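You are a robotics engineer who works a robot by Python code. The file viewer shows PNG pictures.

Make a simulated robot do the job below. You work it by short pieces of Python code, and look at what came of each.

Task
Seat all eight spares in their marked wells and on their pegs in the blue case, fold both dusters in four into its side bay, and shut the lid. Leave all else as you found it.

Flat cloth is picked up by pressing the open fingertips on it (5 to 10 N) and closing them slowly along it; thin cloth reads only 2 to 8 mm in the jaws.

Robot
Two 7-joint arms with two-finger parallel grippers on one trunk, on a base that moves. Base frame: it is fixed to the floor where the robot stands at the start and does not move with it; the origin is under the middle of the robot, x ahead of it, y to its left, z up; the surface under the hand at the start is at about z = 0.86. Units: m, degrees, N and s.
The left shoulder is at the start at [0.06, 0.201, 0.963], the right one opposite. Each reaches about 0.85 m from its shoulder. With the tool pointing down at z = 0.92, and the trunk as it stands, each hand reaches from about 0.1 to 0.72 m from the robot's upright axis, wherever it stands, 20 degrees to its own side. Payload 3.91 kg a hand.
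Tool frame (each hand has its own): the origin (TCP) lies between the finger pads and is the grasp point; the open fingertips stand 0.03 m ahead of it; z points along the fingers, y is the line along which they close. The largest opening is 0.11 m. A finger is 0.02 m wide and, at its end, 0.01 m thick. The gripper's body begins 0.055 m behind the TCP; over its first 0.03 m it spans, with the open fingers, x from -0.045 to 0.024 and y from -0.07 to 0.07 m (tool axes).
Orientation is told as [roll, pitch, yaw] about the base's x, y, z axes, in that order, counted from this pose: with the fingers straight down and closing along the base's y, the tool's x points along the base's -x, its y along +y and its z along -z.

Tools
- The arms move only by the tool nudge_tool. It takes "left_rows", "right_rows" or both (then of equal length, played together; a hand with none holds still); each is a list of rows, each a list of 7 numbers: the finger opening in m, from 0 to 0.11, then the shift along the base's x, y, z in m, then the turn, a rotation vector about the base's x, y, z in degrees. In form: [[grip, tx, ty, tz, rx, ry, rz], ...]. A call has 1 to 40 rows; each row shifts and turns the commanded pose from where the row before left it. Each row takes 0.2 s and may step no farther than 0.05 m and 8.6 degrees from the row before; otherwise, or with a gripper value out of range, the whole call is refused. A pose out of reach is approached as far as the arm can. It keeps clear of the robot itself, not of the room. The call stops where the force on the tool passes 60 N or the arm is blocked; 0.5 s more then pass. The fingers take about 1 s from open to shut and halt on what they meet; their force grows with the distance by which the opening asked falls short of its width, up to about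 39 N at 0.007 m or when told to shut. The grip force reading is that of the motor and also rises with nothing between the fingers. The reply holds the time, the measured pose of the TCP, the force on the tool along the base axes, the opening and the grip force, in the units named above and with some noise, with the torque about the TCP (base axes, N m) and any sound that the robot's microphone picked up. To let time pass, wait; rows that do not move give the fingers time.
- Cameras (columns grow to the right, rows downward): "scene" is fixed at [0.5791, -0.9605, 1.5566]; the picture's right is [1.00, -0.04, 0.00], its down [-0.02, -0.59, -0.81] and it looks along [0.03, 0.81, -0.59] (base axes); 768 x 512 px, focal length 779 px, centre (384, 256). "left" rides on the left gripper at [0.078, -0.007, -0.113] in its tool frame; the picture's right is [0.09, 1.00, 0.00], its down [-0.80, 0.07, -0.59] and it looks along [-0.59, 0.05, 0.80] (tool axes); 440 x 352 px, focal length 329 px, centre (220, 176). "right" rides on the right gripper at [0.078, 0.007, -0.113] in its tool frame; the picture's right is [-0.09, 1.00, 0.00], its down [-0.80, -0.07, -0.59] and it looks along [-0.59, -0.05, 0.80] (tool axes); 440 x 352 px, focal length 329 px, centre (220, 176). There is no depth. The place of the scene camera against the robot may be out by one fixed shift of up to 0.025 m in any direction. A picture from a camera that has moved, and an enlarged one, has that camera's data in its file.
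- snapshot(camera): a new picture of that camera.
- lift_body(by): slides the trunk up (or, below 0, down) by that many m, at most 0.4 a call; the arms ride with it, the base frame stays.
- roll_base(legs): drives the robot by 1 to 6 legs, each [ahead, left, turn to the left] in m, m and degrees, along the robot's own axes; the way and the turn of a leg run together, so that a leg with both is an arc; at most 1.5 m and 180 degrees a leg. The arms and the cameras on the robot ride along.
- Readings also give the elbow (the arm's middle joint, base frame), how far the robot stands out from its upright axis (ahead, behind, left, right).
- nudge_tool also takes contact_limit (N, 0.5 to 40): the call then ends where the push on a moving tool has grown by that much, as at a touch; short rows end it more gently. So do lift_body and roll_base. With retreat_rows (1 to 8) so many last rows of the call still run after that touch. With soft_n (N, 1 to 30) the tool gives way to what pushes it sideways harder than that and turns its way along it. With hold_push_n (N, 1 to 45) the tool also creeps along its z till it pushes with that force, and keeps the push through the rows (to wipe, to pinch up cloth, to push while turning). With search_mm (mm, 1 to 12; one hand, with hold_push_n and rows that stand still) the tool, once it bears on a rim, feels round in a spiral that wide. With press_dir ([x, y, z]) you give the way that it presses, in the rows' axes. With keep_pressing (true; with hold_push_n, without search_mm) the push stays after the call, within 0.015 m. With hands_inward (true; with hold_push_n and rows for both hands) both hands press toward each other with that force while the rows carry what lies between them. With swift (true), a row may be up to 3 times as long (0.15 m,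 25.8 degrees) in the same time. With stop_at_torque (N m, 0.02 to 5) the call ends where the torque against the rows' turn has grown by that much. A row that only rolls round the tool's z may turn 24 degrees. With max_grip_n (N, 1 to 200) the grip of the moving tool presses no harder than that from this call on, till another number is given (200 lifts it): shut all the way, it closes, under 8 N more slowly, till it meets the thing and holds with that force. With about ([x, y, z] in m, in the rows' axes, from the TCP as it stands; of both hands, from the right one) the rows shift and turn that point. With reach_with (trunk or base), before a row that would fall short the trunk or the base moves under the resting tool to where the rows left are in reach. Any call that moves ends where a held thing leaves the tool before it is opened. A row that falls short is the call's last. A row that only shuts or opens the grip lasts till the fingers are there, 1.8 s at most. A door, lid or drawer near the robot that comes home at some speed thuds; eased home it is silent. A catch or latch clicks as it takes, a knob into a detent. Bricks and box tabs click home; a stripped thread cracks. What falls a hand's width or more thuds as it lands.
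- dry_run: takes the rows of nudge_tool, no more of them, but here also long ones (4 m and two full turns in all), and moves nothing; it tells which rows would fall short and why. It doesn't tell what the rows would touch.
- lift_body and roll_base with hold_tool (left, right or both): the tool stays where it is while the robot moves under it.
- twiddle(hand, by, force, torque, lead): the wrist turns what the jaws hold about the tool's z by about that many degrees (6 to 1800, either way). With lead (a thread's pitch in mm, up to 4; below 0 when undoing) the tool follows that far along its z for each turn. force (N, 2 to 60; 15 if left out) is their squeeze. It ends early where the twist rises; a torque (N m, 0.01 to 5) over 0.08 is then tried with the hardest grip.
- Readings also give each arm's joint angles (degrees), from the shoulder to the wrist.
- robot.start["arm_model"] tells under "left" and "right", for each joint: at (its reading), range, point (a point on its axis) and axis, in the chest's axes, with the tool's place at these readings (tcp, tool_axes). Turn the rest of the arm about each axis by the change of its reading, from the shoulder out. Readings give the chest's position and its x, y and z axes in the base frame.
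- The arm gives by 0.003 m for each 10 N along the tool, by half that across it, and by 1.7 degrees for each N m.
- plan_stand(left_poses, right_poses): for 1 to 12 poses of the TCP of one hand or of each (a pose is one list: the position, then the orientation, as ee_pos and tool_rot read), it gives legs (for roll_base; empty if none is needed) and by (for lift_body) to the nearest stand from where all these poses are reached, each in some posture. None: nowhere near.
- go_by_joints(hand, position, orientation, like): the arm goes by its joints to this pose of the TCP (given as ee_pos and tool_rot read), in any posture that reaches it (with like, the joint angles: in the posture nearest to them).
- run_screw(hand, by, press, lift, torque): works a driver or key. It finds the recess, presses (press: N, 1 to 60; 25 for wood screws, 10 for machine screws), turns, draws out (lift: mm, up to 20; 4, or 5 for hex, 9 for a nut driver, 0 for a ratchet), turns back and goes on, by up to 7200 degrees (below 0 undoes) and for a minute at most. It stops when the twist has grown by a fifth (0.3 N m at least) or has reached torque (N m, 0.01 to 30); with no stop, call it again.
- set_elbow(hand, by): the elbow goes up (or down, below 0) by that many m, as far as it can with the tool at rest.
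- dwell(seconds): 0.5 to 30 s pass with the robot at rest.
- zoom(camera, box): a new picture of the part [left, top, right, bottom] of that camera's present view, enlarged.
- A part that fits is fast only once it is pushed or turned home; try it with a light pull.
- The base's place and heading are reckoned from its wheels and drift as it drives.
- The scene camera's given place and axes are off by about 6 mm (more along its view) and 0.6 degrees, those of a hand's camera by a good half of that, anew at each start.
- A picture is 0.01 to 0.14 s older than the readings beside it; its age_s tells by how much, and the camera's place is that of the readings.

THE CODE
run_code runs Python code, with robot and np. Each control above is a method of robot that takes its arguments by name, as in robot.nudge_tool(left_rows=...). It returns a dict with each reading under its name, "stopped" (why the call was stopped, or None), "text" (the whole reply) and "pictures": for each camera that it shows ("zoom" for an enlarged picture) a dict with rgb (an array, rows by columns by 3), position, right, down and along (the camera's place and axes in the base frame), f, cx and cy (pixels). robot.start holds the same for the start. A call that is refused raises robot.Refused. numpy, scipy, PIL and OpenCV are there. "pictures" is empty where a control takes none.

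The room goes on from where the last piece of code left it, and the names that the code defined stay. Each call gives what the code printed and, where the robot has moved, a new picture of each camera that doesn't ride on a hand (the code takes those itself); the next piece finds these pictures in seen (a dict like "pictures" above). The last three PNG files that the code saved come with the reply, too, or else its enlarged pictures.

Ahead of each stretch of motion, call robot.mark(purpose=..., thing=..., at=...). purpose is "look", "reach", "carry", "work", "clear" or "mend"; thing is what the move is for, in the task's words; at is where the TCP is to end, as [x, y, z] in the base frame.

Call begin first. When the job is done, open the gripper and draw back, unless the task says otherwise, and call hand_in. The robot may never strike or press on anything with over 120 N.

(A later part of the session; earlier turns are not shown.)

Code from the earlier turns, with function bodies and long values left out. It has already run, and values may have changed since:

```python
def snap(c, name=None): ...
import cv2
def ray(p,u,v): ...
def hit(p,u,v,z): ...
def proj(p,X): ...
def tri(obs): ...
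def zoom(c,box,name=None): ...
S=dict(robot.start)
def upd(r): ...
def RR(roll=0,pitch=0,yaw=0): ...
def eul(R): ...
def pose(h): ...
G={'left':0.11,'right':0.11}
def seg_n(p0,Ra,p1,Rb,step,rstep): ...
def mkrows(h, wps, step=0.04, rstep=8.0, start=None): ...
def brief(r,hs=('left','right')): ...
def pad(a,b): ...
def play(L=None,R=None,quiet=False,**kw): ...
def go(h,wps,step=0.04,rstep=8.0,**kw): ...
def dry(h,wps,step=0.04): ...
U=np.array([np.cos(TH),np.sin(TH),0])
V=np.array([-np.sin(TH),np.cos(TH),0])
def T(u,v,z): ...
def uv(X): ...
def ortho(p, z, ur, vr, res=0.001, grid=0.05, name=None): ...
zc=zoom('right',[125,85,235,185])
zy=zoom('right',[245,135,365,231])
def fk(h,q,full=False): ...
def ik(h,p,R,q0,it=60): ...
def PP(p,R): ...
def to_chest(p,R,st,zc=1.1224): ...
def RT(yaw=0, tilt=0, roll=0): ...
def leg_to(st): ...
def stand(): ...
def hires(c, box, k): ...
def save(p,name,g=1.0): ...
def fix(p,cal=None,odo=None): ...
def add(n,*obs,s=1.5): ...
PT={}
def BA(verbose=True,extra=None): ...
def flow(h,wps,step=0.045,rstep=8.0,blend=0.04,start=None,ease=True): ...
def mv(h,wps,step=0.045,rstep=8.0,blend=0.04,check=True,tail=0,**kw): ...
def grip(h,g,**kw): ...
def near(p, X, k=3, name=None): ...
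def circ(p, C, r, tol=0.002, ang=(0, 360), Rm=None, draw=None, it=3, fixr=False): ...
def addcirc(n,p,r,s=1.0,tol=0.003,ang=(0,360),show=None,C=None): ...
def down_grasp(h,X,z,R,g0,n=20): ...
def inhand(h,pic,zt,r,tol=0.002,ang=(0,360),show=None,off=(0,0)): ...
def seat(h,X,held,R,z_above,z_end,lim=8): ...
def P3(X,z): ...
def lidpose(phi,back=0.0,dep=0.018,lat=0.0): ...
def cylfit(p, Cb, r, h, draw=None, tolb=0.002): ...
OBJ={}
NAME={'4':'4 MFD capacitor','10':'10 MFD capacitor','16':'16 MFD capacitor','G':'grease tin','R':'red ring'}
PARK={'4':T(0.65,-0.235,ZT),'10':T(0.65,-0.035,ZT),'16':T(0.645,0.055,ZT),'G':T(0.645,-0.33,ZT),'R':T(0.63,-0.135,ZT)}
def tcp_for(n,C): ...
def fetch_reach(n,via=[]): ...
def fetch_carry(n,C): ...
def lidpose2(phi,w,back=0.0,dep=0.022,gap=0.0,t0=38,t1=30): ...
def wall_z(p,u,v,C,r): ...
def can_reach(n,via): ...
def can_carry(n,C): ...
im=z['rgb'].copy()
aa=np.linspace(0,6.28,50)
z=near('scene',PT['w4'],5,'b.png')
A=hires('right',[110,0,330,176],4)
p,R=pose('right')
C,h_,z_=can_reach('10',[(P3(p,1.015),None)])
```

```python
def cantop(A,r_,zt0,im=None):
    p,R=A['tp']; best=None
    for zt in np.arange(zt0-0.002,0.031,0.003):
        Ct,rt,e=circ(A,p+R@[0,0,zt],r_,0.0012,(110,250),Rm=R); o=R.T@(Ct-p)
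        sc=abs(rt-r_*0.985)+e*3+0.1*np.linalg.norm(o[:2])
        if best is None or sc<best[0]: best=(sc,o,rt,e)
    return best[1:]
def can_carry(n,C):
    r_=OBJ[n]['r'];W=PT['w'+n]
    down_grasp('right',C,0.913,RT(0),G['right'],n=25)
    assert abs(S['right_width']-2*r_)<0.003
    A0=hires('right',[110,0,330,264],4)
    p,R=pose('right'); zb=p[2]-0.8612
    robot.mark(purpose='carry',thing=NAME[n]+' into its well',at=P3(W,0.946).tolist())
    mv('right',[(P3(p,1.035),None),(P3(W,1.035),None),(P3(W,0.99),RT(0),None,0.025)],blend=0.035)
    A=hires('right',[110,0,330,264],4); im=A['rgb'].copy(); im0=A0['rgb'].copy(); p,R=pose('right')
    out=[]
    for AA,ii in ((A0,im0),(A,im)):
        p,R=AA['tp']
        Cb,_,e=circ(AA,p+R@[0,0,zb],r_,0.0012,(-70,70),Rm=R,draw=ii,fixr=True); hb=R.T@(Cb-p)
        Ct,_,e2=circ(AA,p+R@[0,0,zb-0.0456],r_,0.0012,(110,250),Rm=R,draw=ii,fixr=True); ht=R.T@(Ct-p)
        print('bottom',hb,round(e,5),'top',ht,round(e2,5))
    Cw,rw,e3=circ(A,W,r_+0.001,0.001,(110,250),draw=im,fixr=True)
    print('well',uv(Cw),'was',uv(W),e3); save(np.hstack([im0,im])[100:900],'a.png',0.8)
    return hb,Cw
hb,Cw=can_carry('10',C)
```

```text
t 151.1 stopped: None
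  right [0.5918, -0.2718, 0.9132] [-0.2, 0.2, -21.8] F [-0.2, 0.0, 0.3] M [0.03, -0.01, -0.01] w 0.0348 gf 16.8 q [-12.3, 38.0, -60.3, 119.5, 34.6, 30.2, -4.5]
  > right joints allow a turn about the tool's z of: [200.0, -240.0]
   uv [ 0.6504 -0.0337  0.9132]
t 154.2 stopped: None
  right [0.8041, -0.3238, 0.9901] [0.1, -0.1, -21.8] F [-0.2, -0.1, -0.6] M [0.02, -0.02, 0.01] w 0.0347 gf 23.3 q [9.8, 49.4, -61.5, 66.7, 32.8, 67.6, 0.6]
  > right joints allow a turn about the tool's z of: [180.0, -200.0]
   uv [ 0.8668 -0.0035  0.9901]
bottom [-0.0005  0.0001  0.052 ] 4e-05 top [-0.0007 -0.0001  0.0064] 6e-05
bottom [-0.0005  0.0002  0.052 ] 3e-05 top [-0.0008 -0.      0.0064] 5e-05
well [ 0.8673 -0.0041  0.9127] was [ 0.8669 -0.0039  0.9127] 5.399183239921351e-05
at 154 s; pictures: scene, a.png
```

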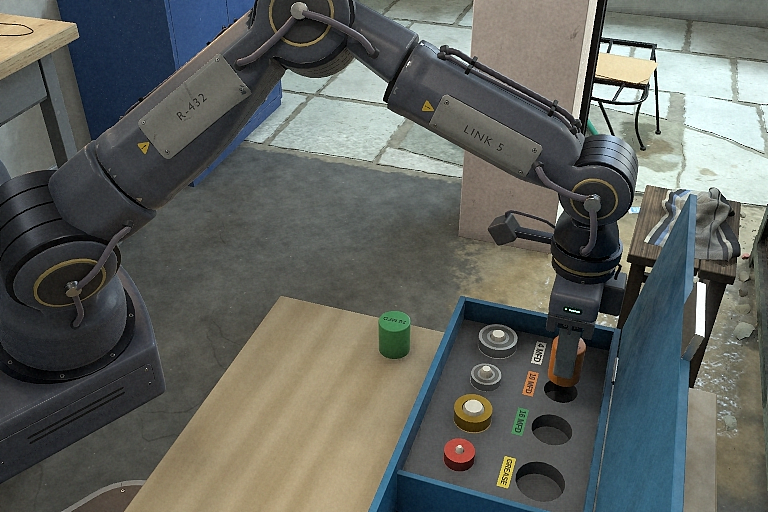

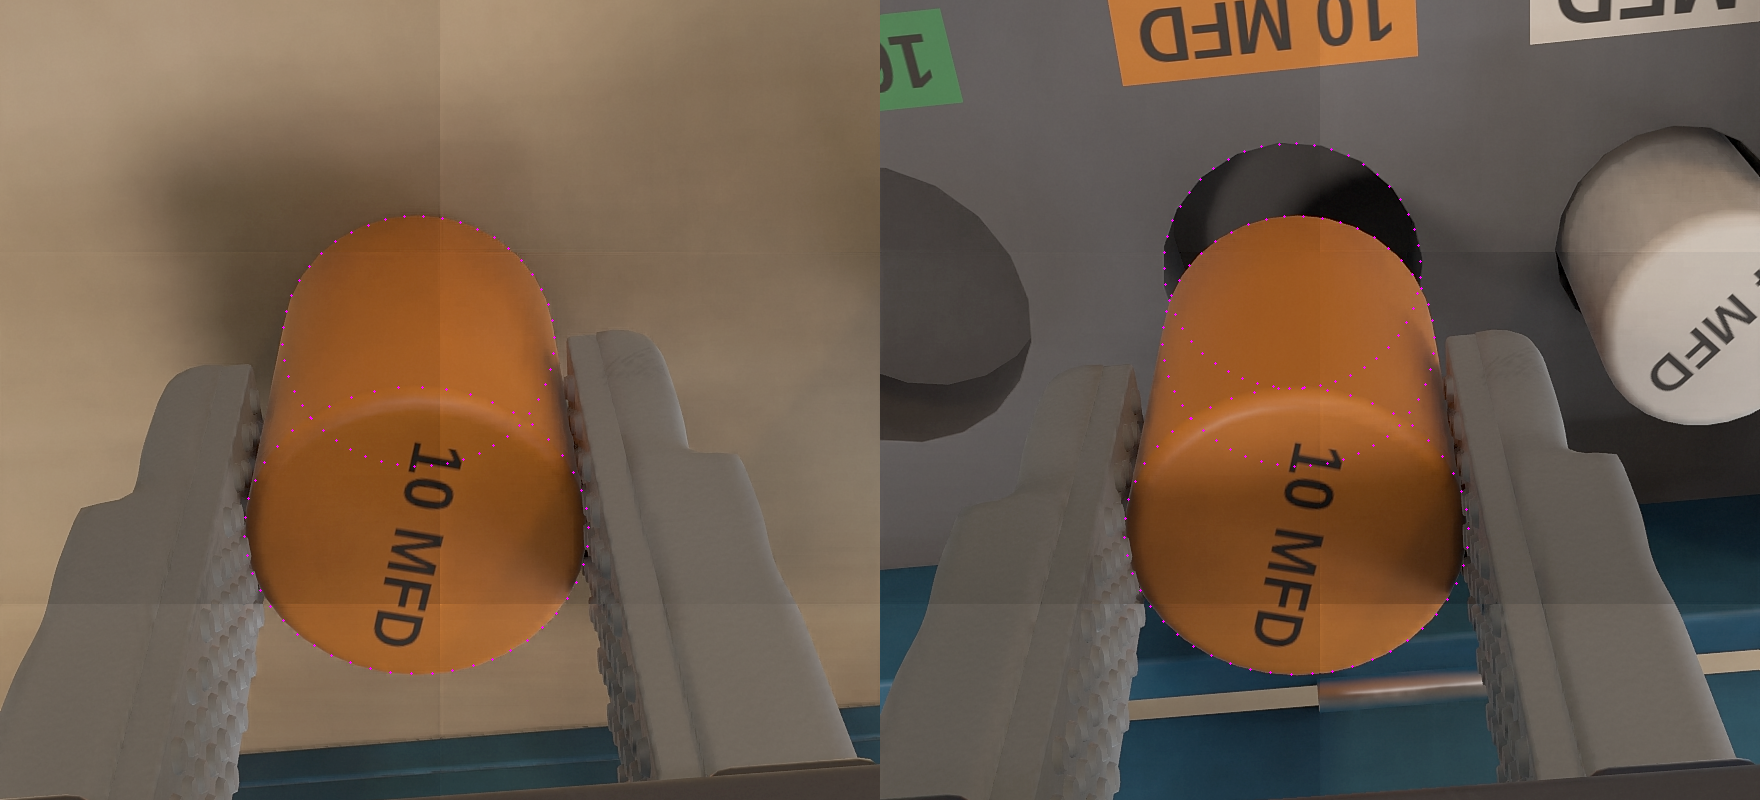

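```python
def can_seat(n,hb,Cw):
    r=seat('right',(Cw+PT['w'+n])/2,hb,RT(0),0.973,0.943,lim=6)
    z=near('scene',PT['w'+n],4,'b.png')
    assert S['right_ee_pos'][2]<0.949,'not down'
    robot.mark(purpose='clear',thing=NAME[n],at=P3(Cw,1.0).tolist())
    grip('right',2*OBJ[n]['r']+0.006,quiet=True)
can_seat('10',hb,Cw)
p,R=pose('right')
G0=G['right']
def can_reach(n,p):
    g=2*OBJ[n]['r']+0.018
    robot.mark(purpose='reach',thing=NAME[n]+' (spare)',at=P3(PARK[n],0.913).tolist())
    mv('right',[(P3(p,1.015),None,None,0.035),(P3(PARK[n]+0.01*U,1.02),RT(0),g),(P3(PARK[n],0.96),RT(0),g)],blend=0.025)
    z_=near('right',P3(PARK[n],0.89),2.0); im=z_['rgb'].copy()
    out=cylfit(z_,P3(PARK[n],0.8612),OBJ[n]['r'],0.046,im,0.004); save(im,'c.png',0.8)
    print(uv(out[0]),np.round(out[1:],5)); assert out[2]<0.001 and out[3]<0.0002
    return out[0]
C=can_reach('16',p)
hb,Cw=can_carry('16',C)
```

```text
t 157.0 stopped: stopped in row 9 (right hand): the force on the tool changed by as much as was asked; the commanded pose now lies on the row's line, as far along as the tool got
  right [0.8038, -0.3246, 0.9472] [0.1, -0.1, -21.8] F [0.0, 0.0, 1.2] M [0.0, 0.01, 0.0] w 0.0347 gf 23.1 q [11.9, 53.2, -59.9, 68.0, 35.8, 63.1, -1.2]
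  > right joints allow a turn about the tool's z of: [180.0, -200.0] | stopped in row 9 (right hand): the force on the tool changed by as much as was asked; the commanded pose now lies on the row's line, as far along as the tool got
   uv [ 0.8669 -0.0044  0.9472]
t 160.0 stopped: None
  right [0.6188, -0.1877, 0.9597] [0.0, -0.1, -21.8] F [0.2, 0.0, -0.1] M [0.01, 0.02, 0.03] w 0.0597 gf 0.2 q [-28.3, 43.0, -67.2, 110.3, 32.1, 43.2, 11.7]
  > right joints allow a turn about the tool's z of: [190.0, -240.0]
   uv [0.6443 0.0544 0.9597]
[0.6439 0.0551 0.8612] [0.0467 0.     0.0001 0.0001]
t 162.9 stopped: None
  right [0.6199, -0.1865, 0.9135] [-0.2, 0.2, -21.3] F [-0.1, -0.3, 0.0] M [0.04, -0.01, 0.0] w 0.0408 gf 21.9 q [-20.7, 47.0, -59.3, 110.3, 36.4, 36.9, 8.0]
  > right joints allow a turn about the tool's z of: [190.0, -250.0]
   uv [0.6449 0.0559 0.9135]
t 165.9 stopped: None
  right [0.7812, -0.3823, 0.9897] [0.0, 0.0, -21.8] F [-0.3, -0.1, -0.8] M [0.02, -0.05, 0.0] w 0.0406 gf 21.9 q [13.6, 45.7, -62.2, 71.6, 32.6, 65.5, -7.0]
  > right joints allow a turn about the tool's z of: [190.0, -190.0]
   uv [ 0.8672 -0.0664  0.9897]
bottom [0.0009 0.0001 0.0523] 5e-05 top [ 0.0007 -0.      0.0067] 6e-05
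bottom [0.0011 0.0001 0.0523] 3e-05 top [ 0.0011 -0.      0.0067] 6e-05
well [ 0.8676 -0.0661  0.9129] was [ 0.8671 -0.066   0.9129] 5.5526697107552425e-05
at 166 s; pictures: scene, b.png, c.png, a.png
```

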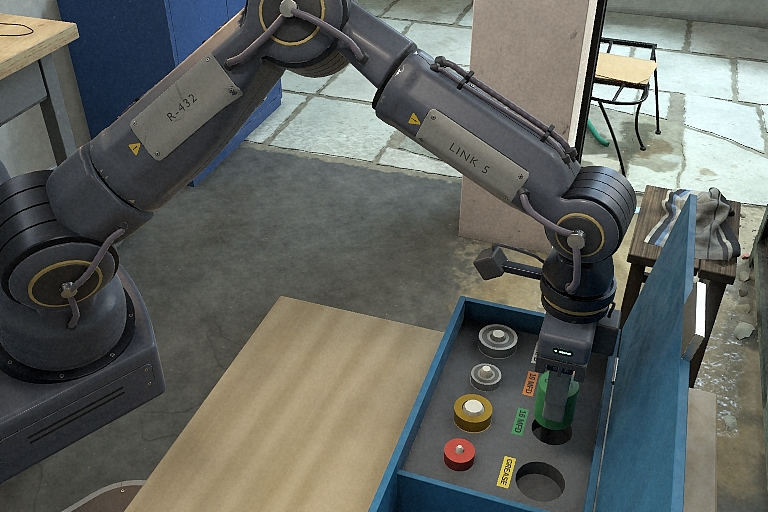

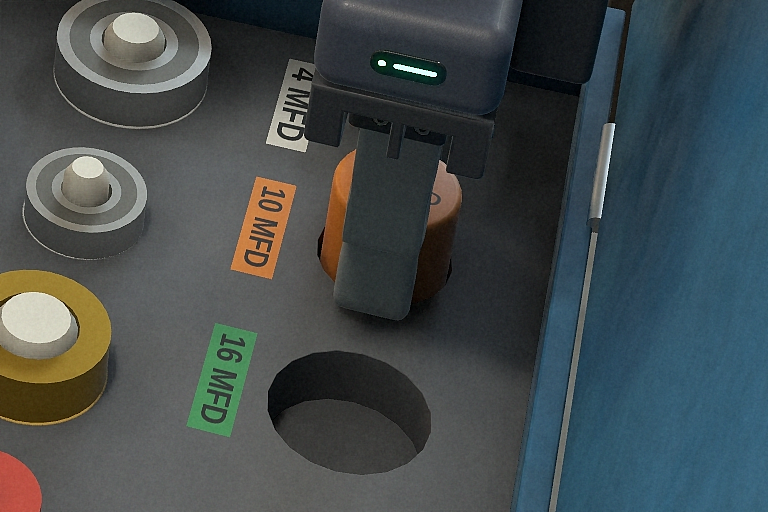

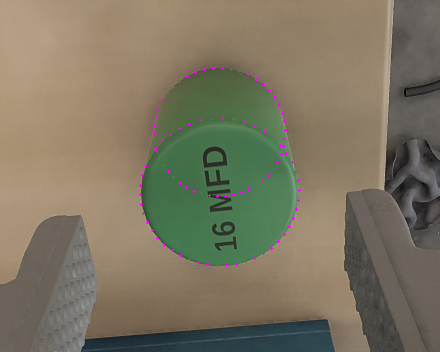

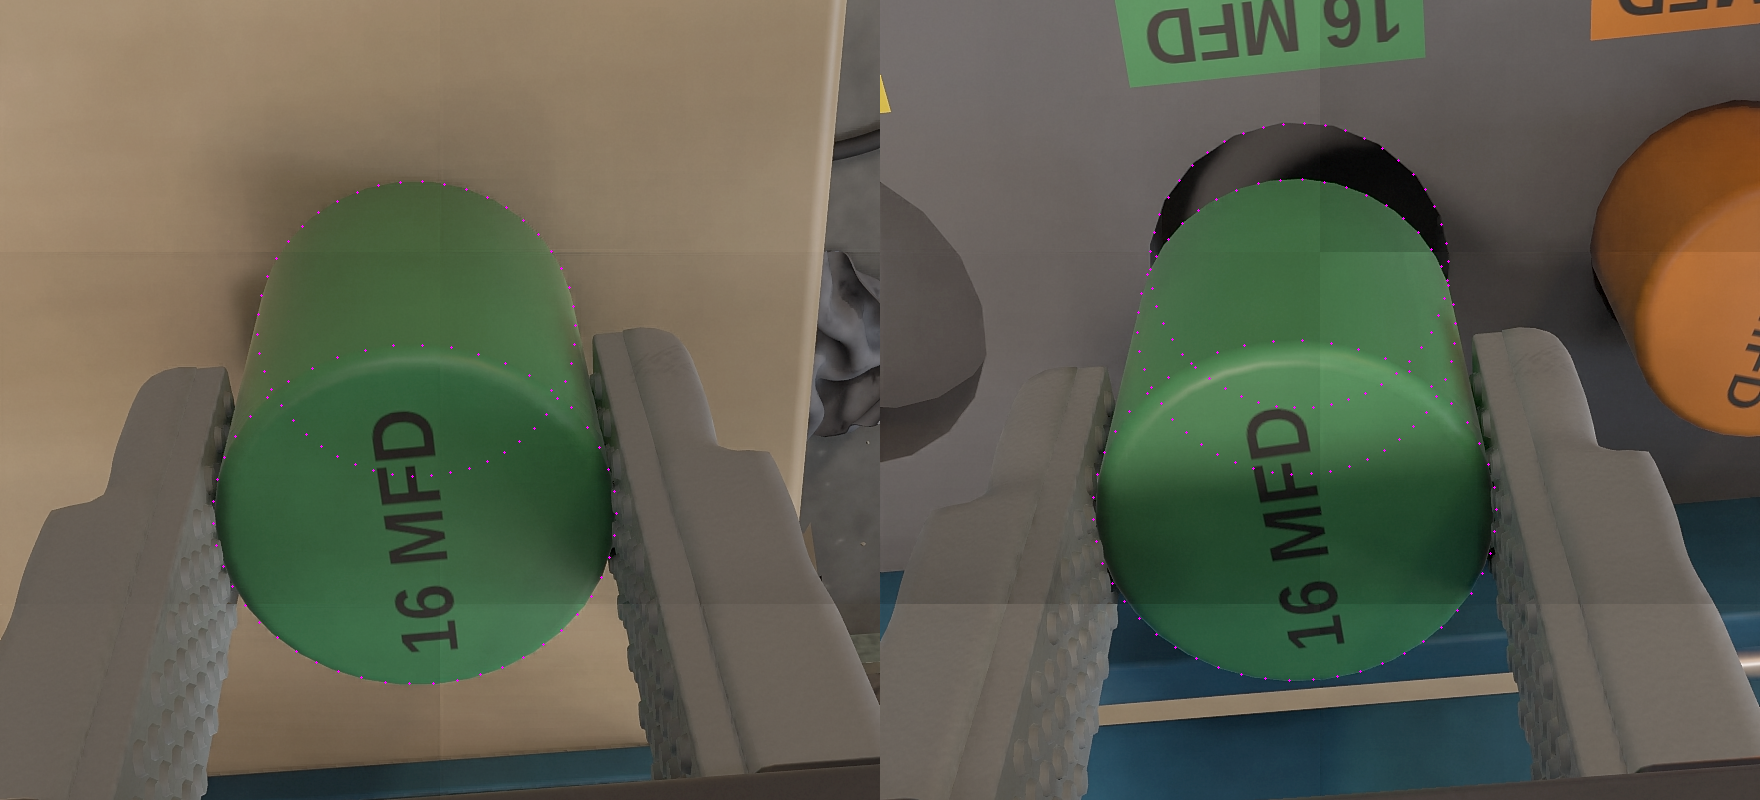

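```python
can_seat('16',hb,Cw)
p,R=pose('right')
C=can_reach('G',p)
hb,Cw=can_carry('G',C)
```

```text
t 168.6 stopped: stopped in row 9 (right hand): the force on the tool changed by as much as was asked; the commanded pose now lies on the row's line, as far along as the tool got
  right [0.7829, -0.3827, 0.948] [0.0, 0.0, -21.8] F [0.4, -0.3, 0.8] M [-0.01, -0.01, 0.01] w 0.0406 gf 22.0 q [16.6, 49.2, -59.0, 72.3, 34.6, 61.0, -8.1]
  > right joints allow a turn about the tool's z of: [190.0, -200.0] | stopped in row 9 (right hand): the force on the tool changed by as much as was asked; the commanded pose now lies on the row's line, as far along as the tool got
   uv [ 0.8689 -0.0661  0.948 ]
t 172.5 stopped: None
  right [0.4768, -0.545, 0.9601] [0.2, -0.3, -21.8] F [0.1, -0.1, 0.0] M [0.01, 0.01, 0.0] w 0.0656 gf 0.1 q [30.8, 15.0, -67.5, 119.5, 27.3, 36.9, -52.4]
  > right joints allow a turn about the tool's z of: [260.0, -130.0]
   uv [ 0.6445 -0.3301  0.9601]
[ 0.6444 -0.3284  0.8612] [0.0463 0.     0.     0.0001]
t 174.8 stopped: None
  right [0.4778, -0.5437, 0.913] [0.0, 0.3, -21.7] F [0.0, -0.2, 0.0] M [0.01, -0.04, 0.02] w 0.0473 gf 22.3 q [43.9, 23.0, -54.8, 119.8, 39.7, 31.6, -62.5]
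  > right joints allow a turn about the tool's z of: [260.0, -170.0]
   uv [ 0.645  -0.3285  0.913 ]
t 177.8 stopped: None
  right [0.7547, -0.4494, 0.9896] [0.1, 0.0, -21.7] F [-0.1, 0.0, -0.8] M [0.0, -0.02, 0.0] w 0.0473 gf 22.4 q [24.1, 38.1, -52.2, 74.6, 23.8, 61.7, -10.6]
  > right joints allow a turn about the tool's z of: [200.0, -180.0]
   uv [ 0.8674 -0.1385  0.9896]
bottom [0.0002 0.0001 0.0518] 4e-05 top [ 0.     -0.0001  0.0062] 5e-05
bottom [0.0003 0.0001 0.0518] 5e-05 top [ 0.0002 -0.0001  0.0062] 0.00013
well [ 0.8679 -0.139   0.913 ] was [ 0.8674 -0.139   0.913 ] 7.886176659963745e-05
at 178 s; pictures: scene, b.png, c.png, a.png
```

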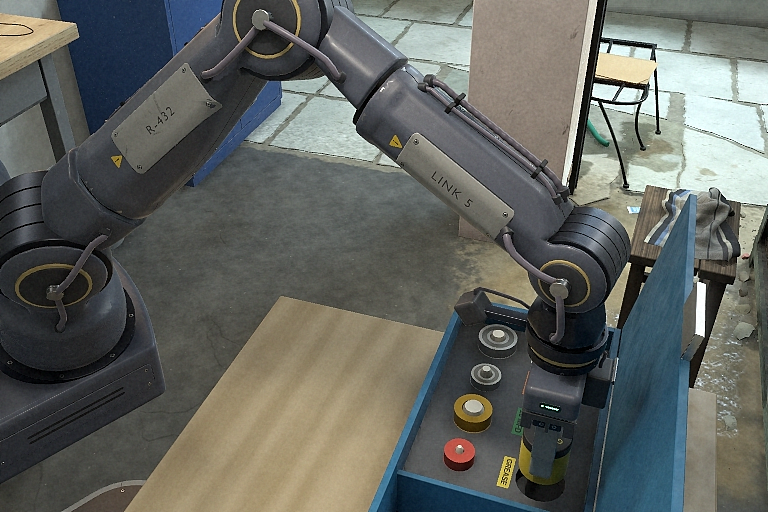

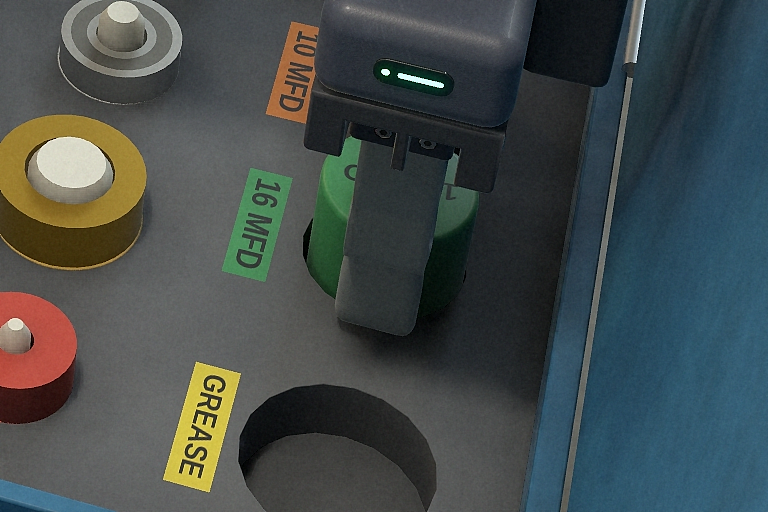

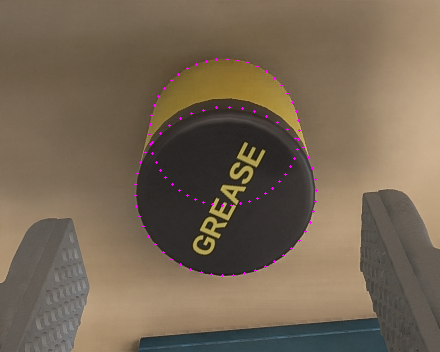

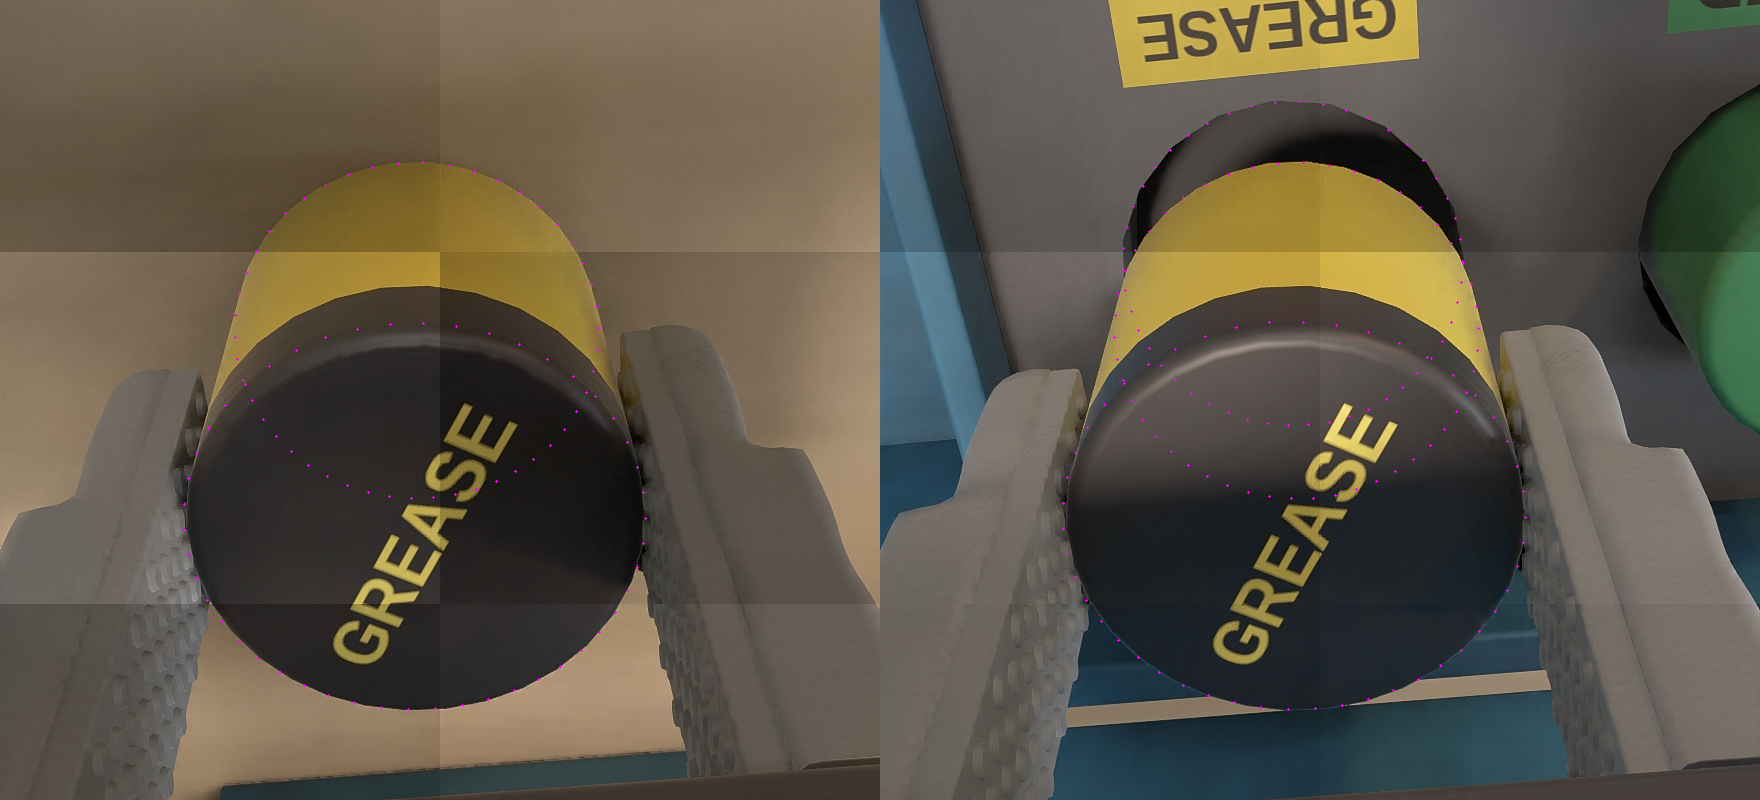

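```python
can_seat('G',hb,Cw)
a=ortho(fix(zc),0.868,(0.52,0.76),(-0.80,-0.52),0.0003,0.05); save(a,'a.png',0.75)
b=ortho(fix(zy),0.868,(0.78,1.06),(-0.68,-0.40),0.0003,0.05); save(b,'c.png',0.75)
```

```text
t 180.6 stopped: stopped in row 9 (right hand): the force on the tool changed by as much as was asked; the commanded pose now lies on the row's line, as far along as the tool got
  right [0.7554, -0.4508, 0.9469] [0.0, 0.0, -21.6] F [-0.1, -0.2, 0.9] M [0.0, 0.02, 0.01] w 0.0471 gf 22.3 q [26.7, 42.6, -50.8, 75.5, 27.5, 57.2, -13.0]
  > right joints allow a turn about the tool's z of: [200.0, -190.0] | stopped in row 9 (right hand): the force on the tool changed by as much as was asked; the commanded pose now lies on the row's line, as far along as the tool got
   uv [ 0.8685 -0.1395  0.9469]
at 181 s; pictures: scene, b.png, a.png, c.png
```

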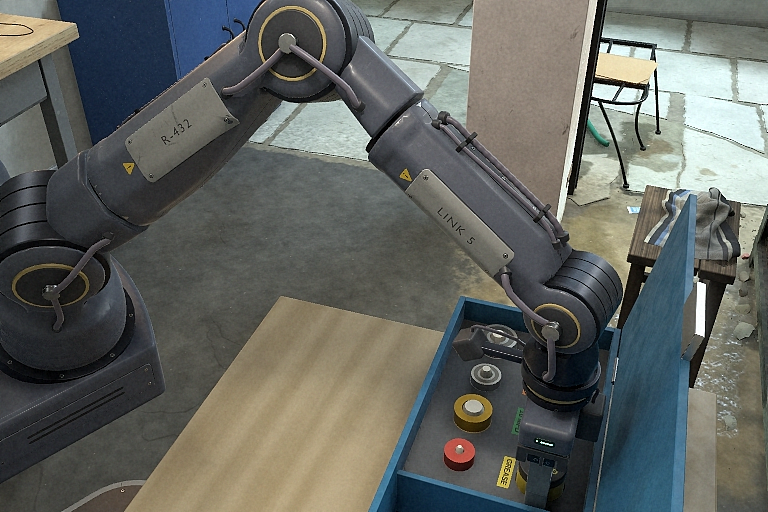

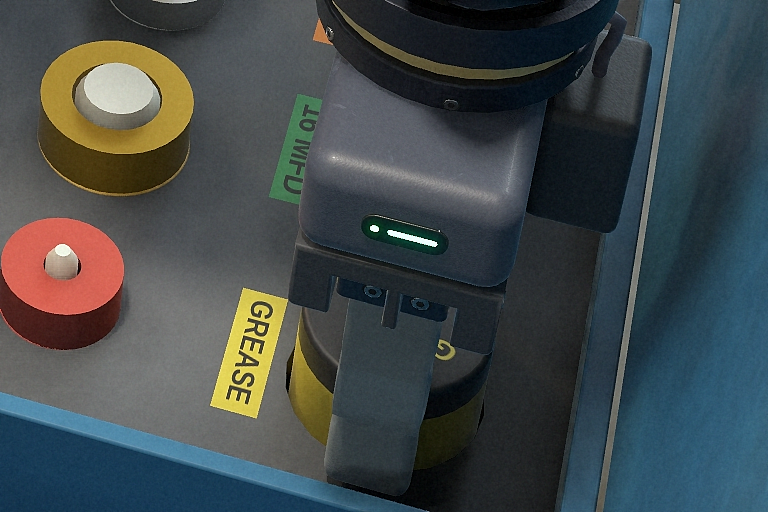

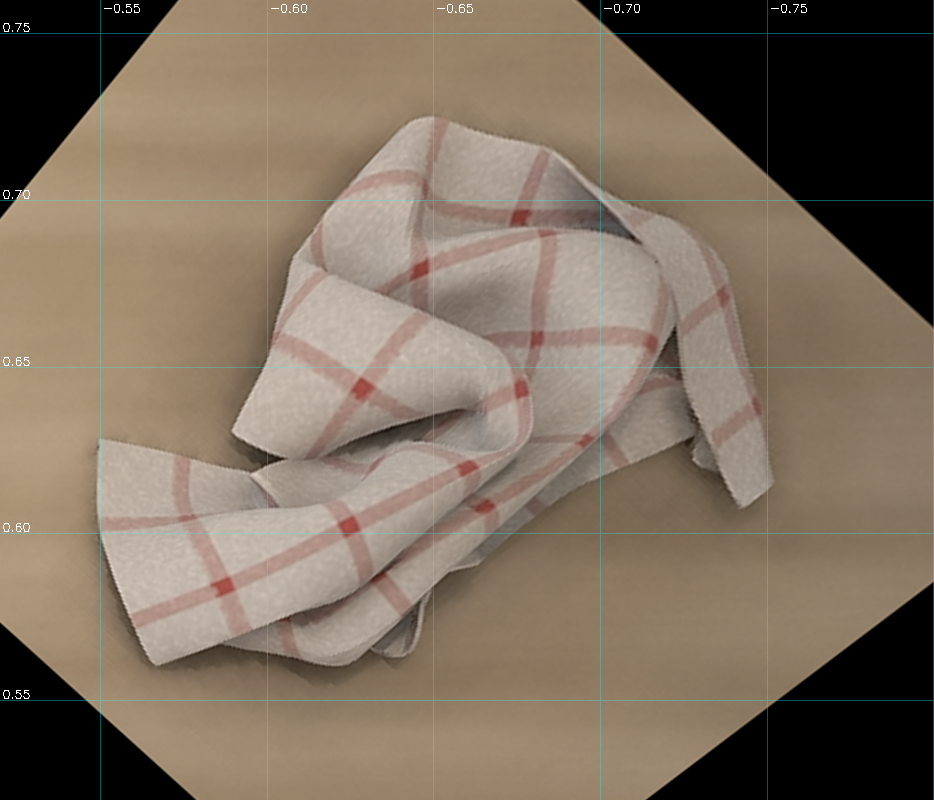

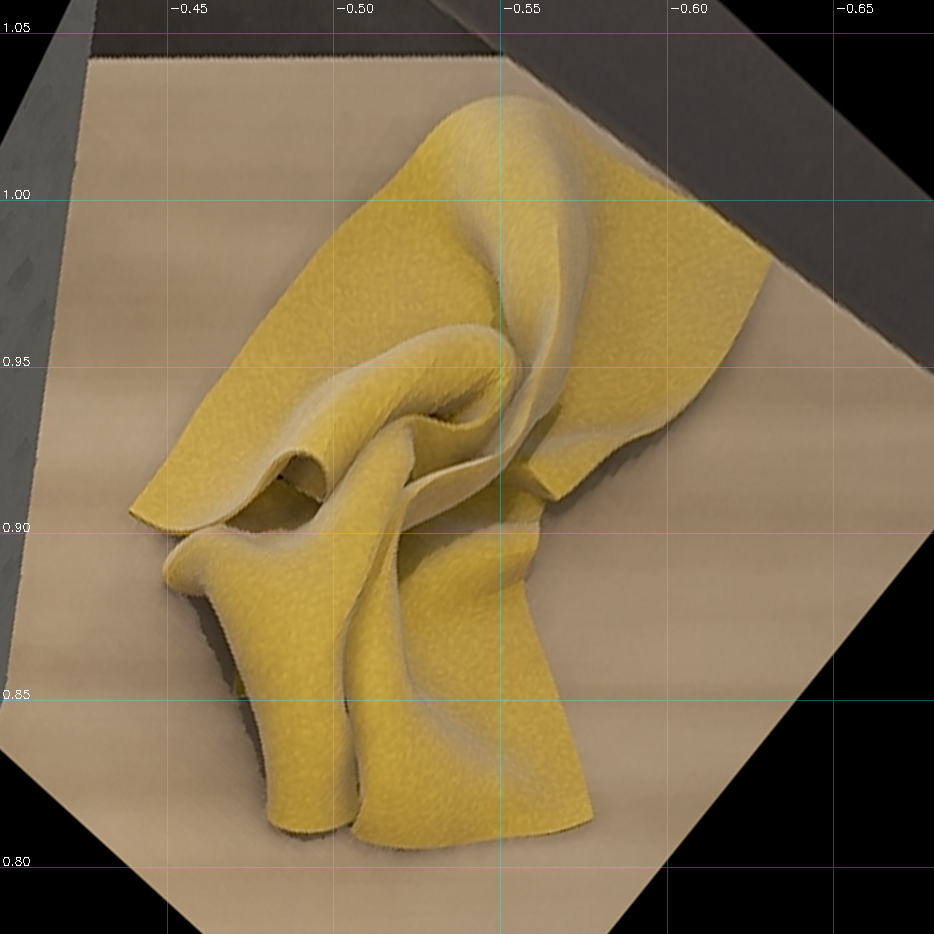

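```python
p,R=pose('right')
robot.mark(purpose='reach',thing='checked duster',at=T(0.60,-0.60,1.04).tolist())
mv('right',[(P3(p,1.03),None,None,0.035),(T(0.72,-0.42,1.09),RT(0),0.09),(T(0.60,-0.62,1.06),RT(0),0.11)],blend=0.03)
D1=hires('right',[0,0,440,264],4); save(D1,'a.png',0.7)
HS4=hires('scene',[384,256,768,512],4); save(HS4['rgb'][100:,150:1100],'b.png',0.85)
```

```text
t 185.1 stopped: None
  right [0.328, -0.7981, 1.06] [0.2, -0.4, -21.5] F [-0.1, 0.0, 0.2] M [0.0, 0.0, 0.0] w 0.11 gf 0.0 q [95.8, 31.3, -54.4, 72.7, 42.6, 77.4, -87.0]
  > right joints allow a turn about the tool's z of: [270.0, -90.0]
   uv [ 0.5999 -0.6203  1.06  ]
at 185 s; pictures: scene, a.png, b.png
```

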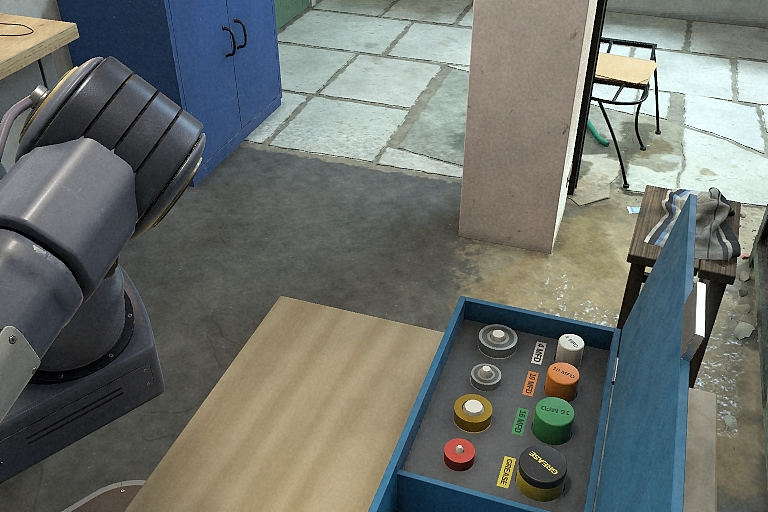

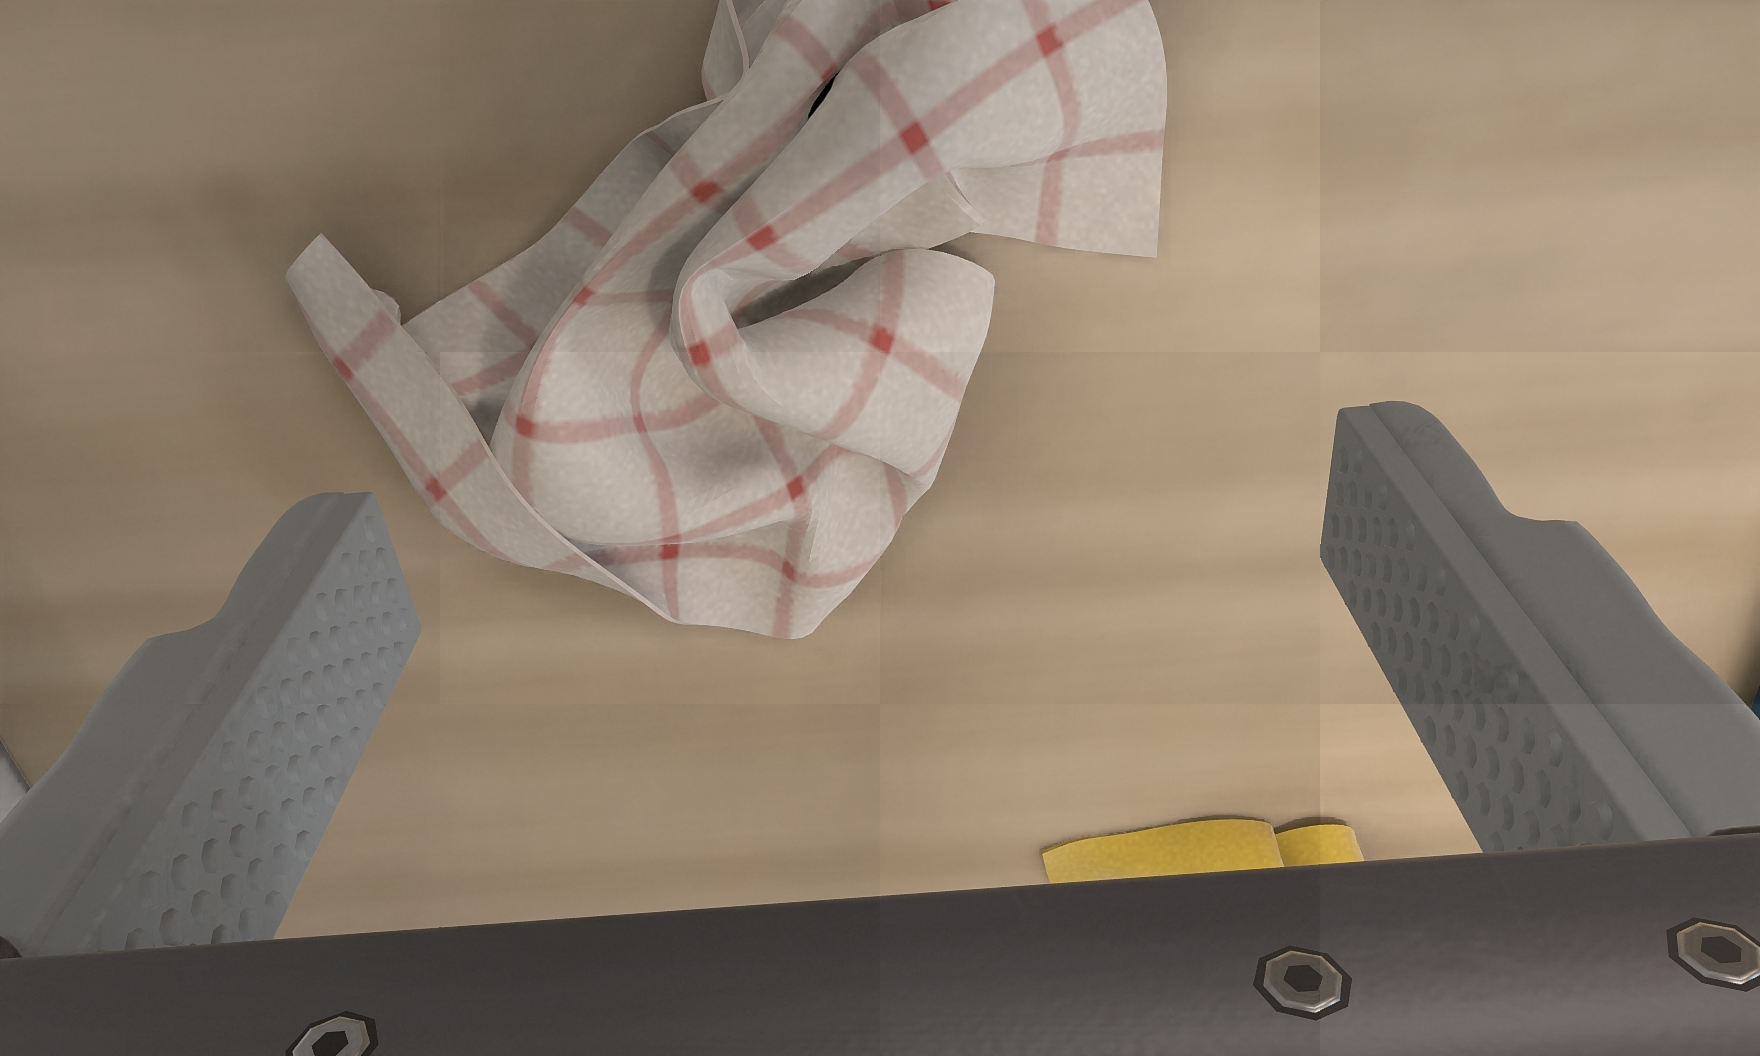

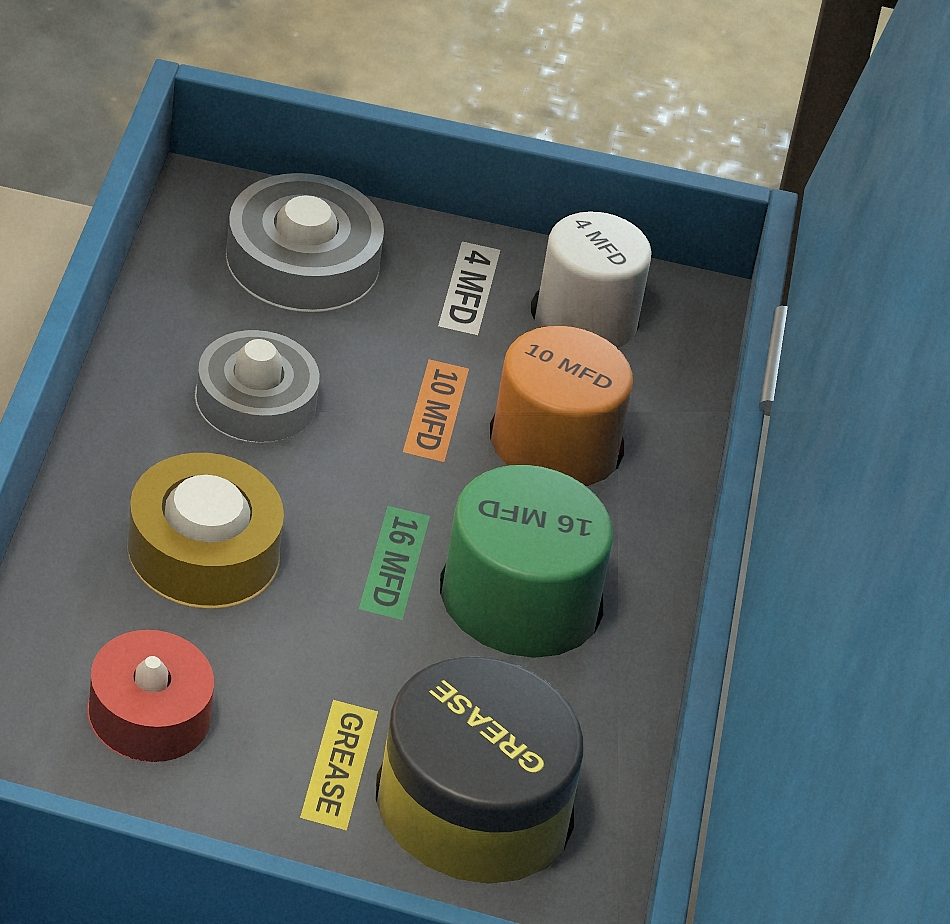

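```python
fz=fix(zc);fd=fix(D1)
for n,a,b in (('A',(655,197),(1157,257)),('B',(563,286),(994,277)),('crossB',(500,384),(883,340)),('X1',(456,175),(1048,39)),('X2',(411,292),(914,136)),('X3',(373,396),(762,238)),('X4',(393,470),(698,353)),('D',(167,519),(322,234)),('Aline1',(594,141),(1164,139)),('Aline2',(582,238),(1046,245)),('Bline1',(601,369),(960,391)),('Bline2',(490,312),(894,252)),('Y1',(542,486),(795,489)),('Y2',(510,565),(669,551)),('Y3',(331,382),(706,190)),('Y4',(341,564),(523,426))):
    X,e=tri([(fz,a[0]/2,a[1]/2),(fd,*b)]); print(n,uv(X),e)
```

```text
A [ 0.6304 -0.5522  0.8605] [array([-0.5, -0.5]), array([0.2, 1.8])]
B [ 0.6308 -0.5906  0.8657] [array([-1.5, -1.5]), array([0.9, 5.7])]
crossB [ 0.6335 -0.6173  0.8892] [array([-0.6, -0.6]), array([0.3, 2.4])]
X1 [ 0.5779 -0.5798  0.8842] [array([-1.6, -1.1]), array([1.4, 5.7])]
X2 [ 0.5892 -0.6076  0.9017] [array([-1.5, -1.1]), array([1.5, 5.5])]
X3 [ 0.6045 -0.639   0.9054] [array([-1.2, -1. ]), array([1.2, 4.5])]
X4 [ 0.6283 -0.6562  0.9011] [array([-0.8, -0.8]), array([0.6, 3.3])]
D [ 0.6034 -0.7361  0.8779] [array([-1. , -0.5]), array([1.8, 3. ])]
Aline1 [ 0.604  -0.5521  0.8629] [array([-1.1, -1. ]), array([0.7, 4.1])]
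Aline2 [ 0.626  -0.5779  0.8594] [array([-0.9, -0.9]), array([0.5, 3.2])]
Bline1 [ 0.6568 -0.6001  0.8703] [array([-2. , -2.5]), array([0.7, 8.1])]
Bline2 [ 0.6228 -0.6133  0.8655] [array([-1.3, -1.2]), array([1. , 4.8])]
Y1 [ 0.6761 -0.6426  0.8732] [array([-0.4, -0.6]), array([0.1, 1.8])]
Y2 [ 0.6983 -0.68    0.8599] [array([-0.3, -0.6]), array([-0. ,  1.7])]
Y3 [ 0.5968 -0.6497  0.896 ] [array([-1. , -0.7]), array([1.2, 3.5])]
Y4 [ 0.6459 -0.7001  0.8912] [array([-1. , -1.2]), array([0.7, 4.3])]
at 185 s; pictures: none, as the robot has not moved
```

```python
for st in ((0.19,-0.19,0),(0.19,-0.18,-8)):
    for h,p,R in (('left',T(0.618,-0.562,0.889),RT(-90,0)),('left',T(0.618,-0.562,0.889),RT(-90,12)),('left',T(0.66,0.04,1.17),RT(-90,0)),('left',T(0.47,0.04,0.98),RT(-90,0)),('right',T(0.66,-0.22,1.17),RT(90,0)),('right',T(0.47,-0.22,0.98),RT(90,0)),('right',T(0.82,-0.27,0.9),RT(0,0)),('right',T(0.825,-0.57,0.89),RT(0,0))):
        q,e=ik(h,*to_chest(p,R,st),S[h+'_joint angles'] if h=='left' else [-20,30,-30,70,0,60,0],300); print(st,h,uv(p),np.round(q),round(e,4))
print(S['right_elbow'],uv(S['right_elbow']),uv(S['left_elbow']))
```

```text
(0.19, -0.19, 0) left [ 0.618 -0.562  0.889] [-55. 107.  14.   4. -26.  83. -32.] 0.028
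(0.19, -0.19, 0) left [ 0.618 -0.562  0.889] [-51. 105.  18.   9. -24.  73. -34.] 0.0002
(0.19, -0.19, 0) left [0.66 0.04 1.17] [ -1.  20.  10.  84. -23.  81. -75.] 0.0
(0.19, -0.19, 0) left [0.47 0.04 0.98] [  2.  10.   1. 138. -35.  37. -62.] 0.0001
(0.19, -0.19, 0) right [ 0.66 -0.22  1.17] [-35.  33.  -7.  76. -14.  81. -57.] 0.0001
(0.19, -0.19, 0) right [ 0.47 -0.22  0.98] [-46.  31.  -7. 128. -20.  36. -33.] 0.0001
(0.19, -0.19, 0) right [ 0.82 -0.27  0.9 ] [-20.  73. -23.  52.   3.  61.  10.] 0.0
(0.19, -0.19, 0) right [ 0.825 -0.57   0.89 ] [  8.  68. -26.  43.   5.  65. -19.] 0.0
(0.19, -0.18, -8) left [ 0.618 -0.562  0.889] [-48. 106.  13.   4. -26.  84. -30.] 0.0159
(0.19, -0.18, -8) left [ 0.618 -0.562  0.889] [-43.  96.  15.  26. -25.  64. -28.] 0.0
(0.19, -0.18, -8) left [0.66 0.04 1.17] [  3.  12.   5.  90. -22.  80. -75.] 0.0
(0.19, -0.18, -8) left [0.47 0.04 0.98] [  5.   3.  -4. 143. -35.  36. -62.] 0.0
(0.19, -0.18, -8) right [ 0.66 -0.22  1.17] [-38.  39.  -4.  70. -14.  83. -60.] 0.0
(0.19, -0.18, -8) right [ 0.47 -0.22  0.98] [-47.  34.  -5. 124. -20.  37. -38.] 0.0
(0.19, -0.18, -8) right [ 0.82 -0.27  0.9 ] [-24.  80. -21.  40.   2.  68.  10.] 0.0
(0.19, -0.18, -8) right [ 0.825 -0.57   0.89 ] [  4.  78. -24.  26.   4.  74. -18.] 0.0
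[0.421, -0.508, 1.335] [ 0.579  -0.3163  1.335 ] [0.0372 0.1418 1.432 ]
at 185 s; pictures: none, as the robot has not moved
```

```python
lg=leg_to((0.195,-0.187,-6)); print(lg)
robot.mark(purpose='reach',thing='checked duster, with both hands',at=T(0.60,-0.62,1.06).tolist())
r=upd(robot.roll_base(legs=[lg],hold_tool='right')); brief(r); print(stand(),r['stands out'],r['chest position'],uv(r['right_elbow']),uv(r['left_ee_pos']))
D2=hires('right',[0,0,440,264],4); save(D2,'a.png',0.7)
D2L=hires('left',[0,0,440,264],4); save(D2L,'b.png',0.8)
```

```text
[0.019163365793241377, -0.06807577096913227, -68.1]
t 195.1 stopped: None
  left [0.4686, -0.4232, 1.3004] [-0.2, 0.1, -126.9] F [-0.2, 0.0, 0.0] M [-0.01, -0.02, -0.01] w 0.11 gf 0.1 q [-30.8, 27.7, 20.7, 65.4, -22.6, 103.8, -51.9]
  right [0.3343, -0.7956, 1.0603] [-0.1, -0.1, -21.0] F [-0.1, -0.2, -0.1] M [0.02, -0.03, 0.01] w 0.11 gf 0.1 q [-9.8, 23.9, -37.9, 92.1, -4.4, 59.9, -28.5]
(np.float64(0.1974), np.float64(-0.1849), -5.3) [0.5, 0.29, 0.31, 0.46] [0.1133, -0.2463, 1.1237] [ 0.3633 -0.4883  1.422 ] [ 0.5919 -0.2199  1.3004]
at 195 s; pictures: scene, a.png, b.png
```

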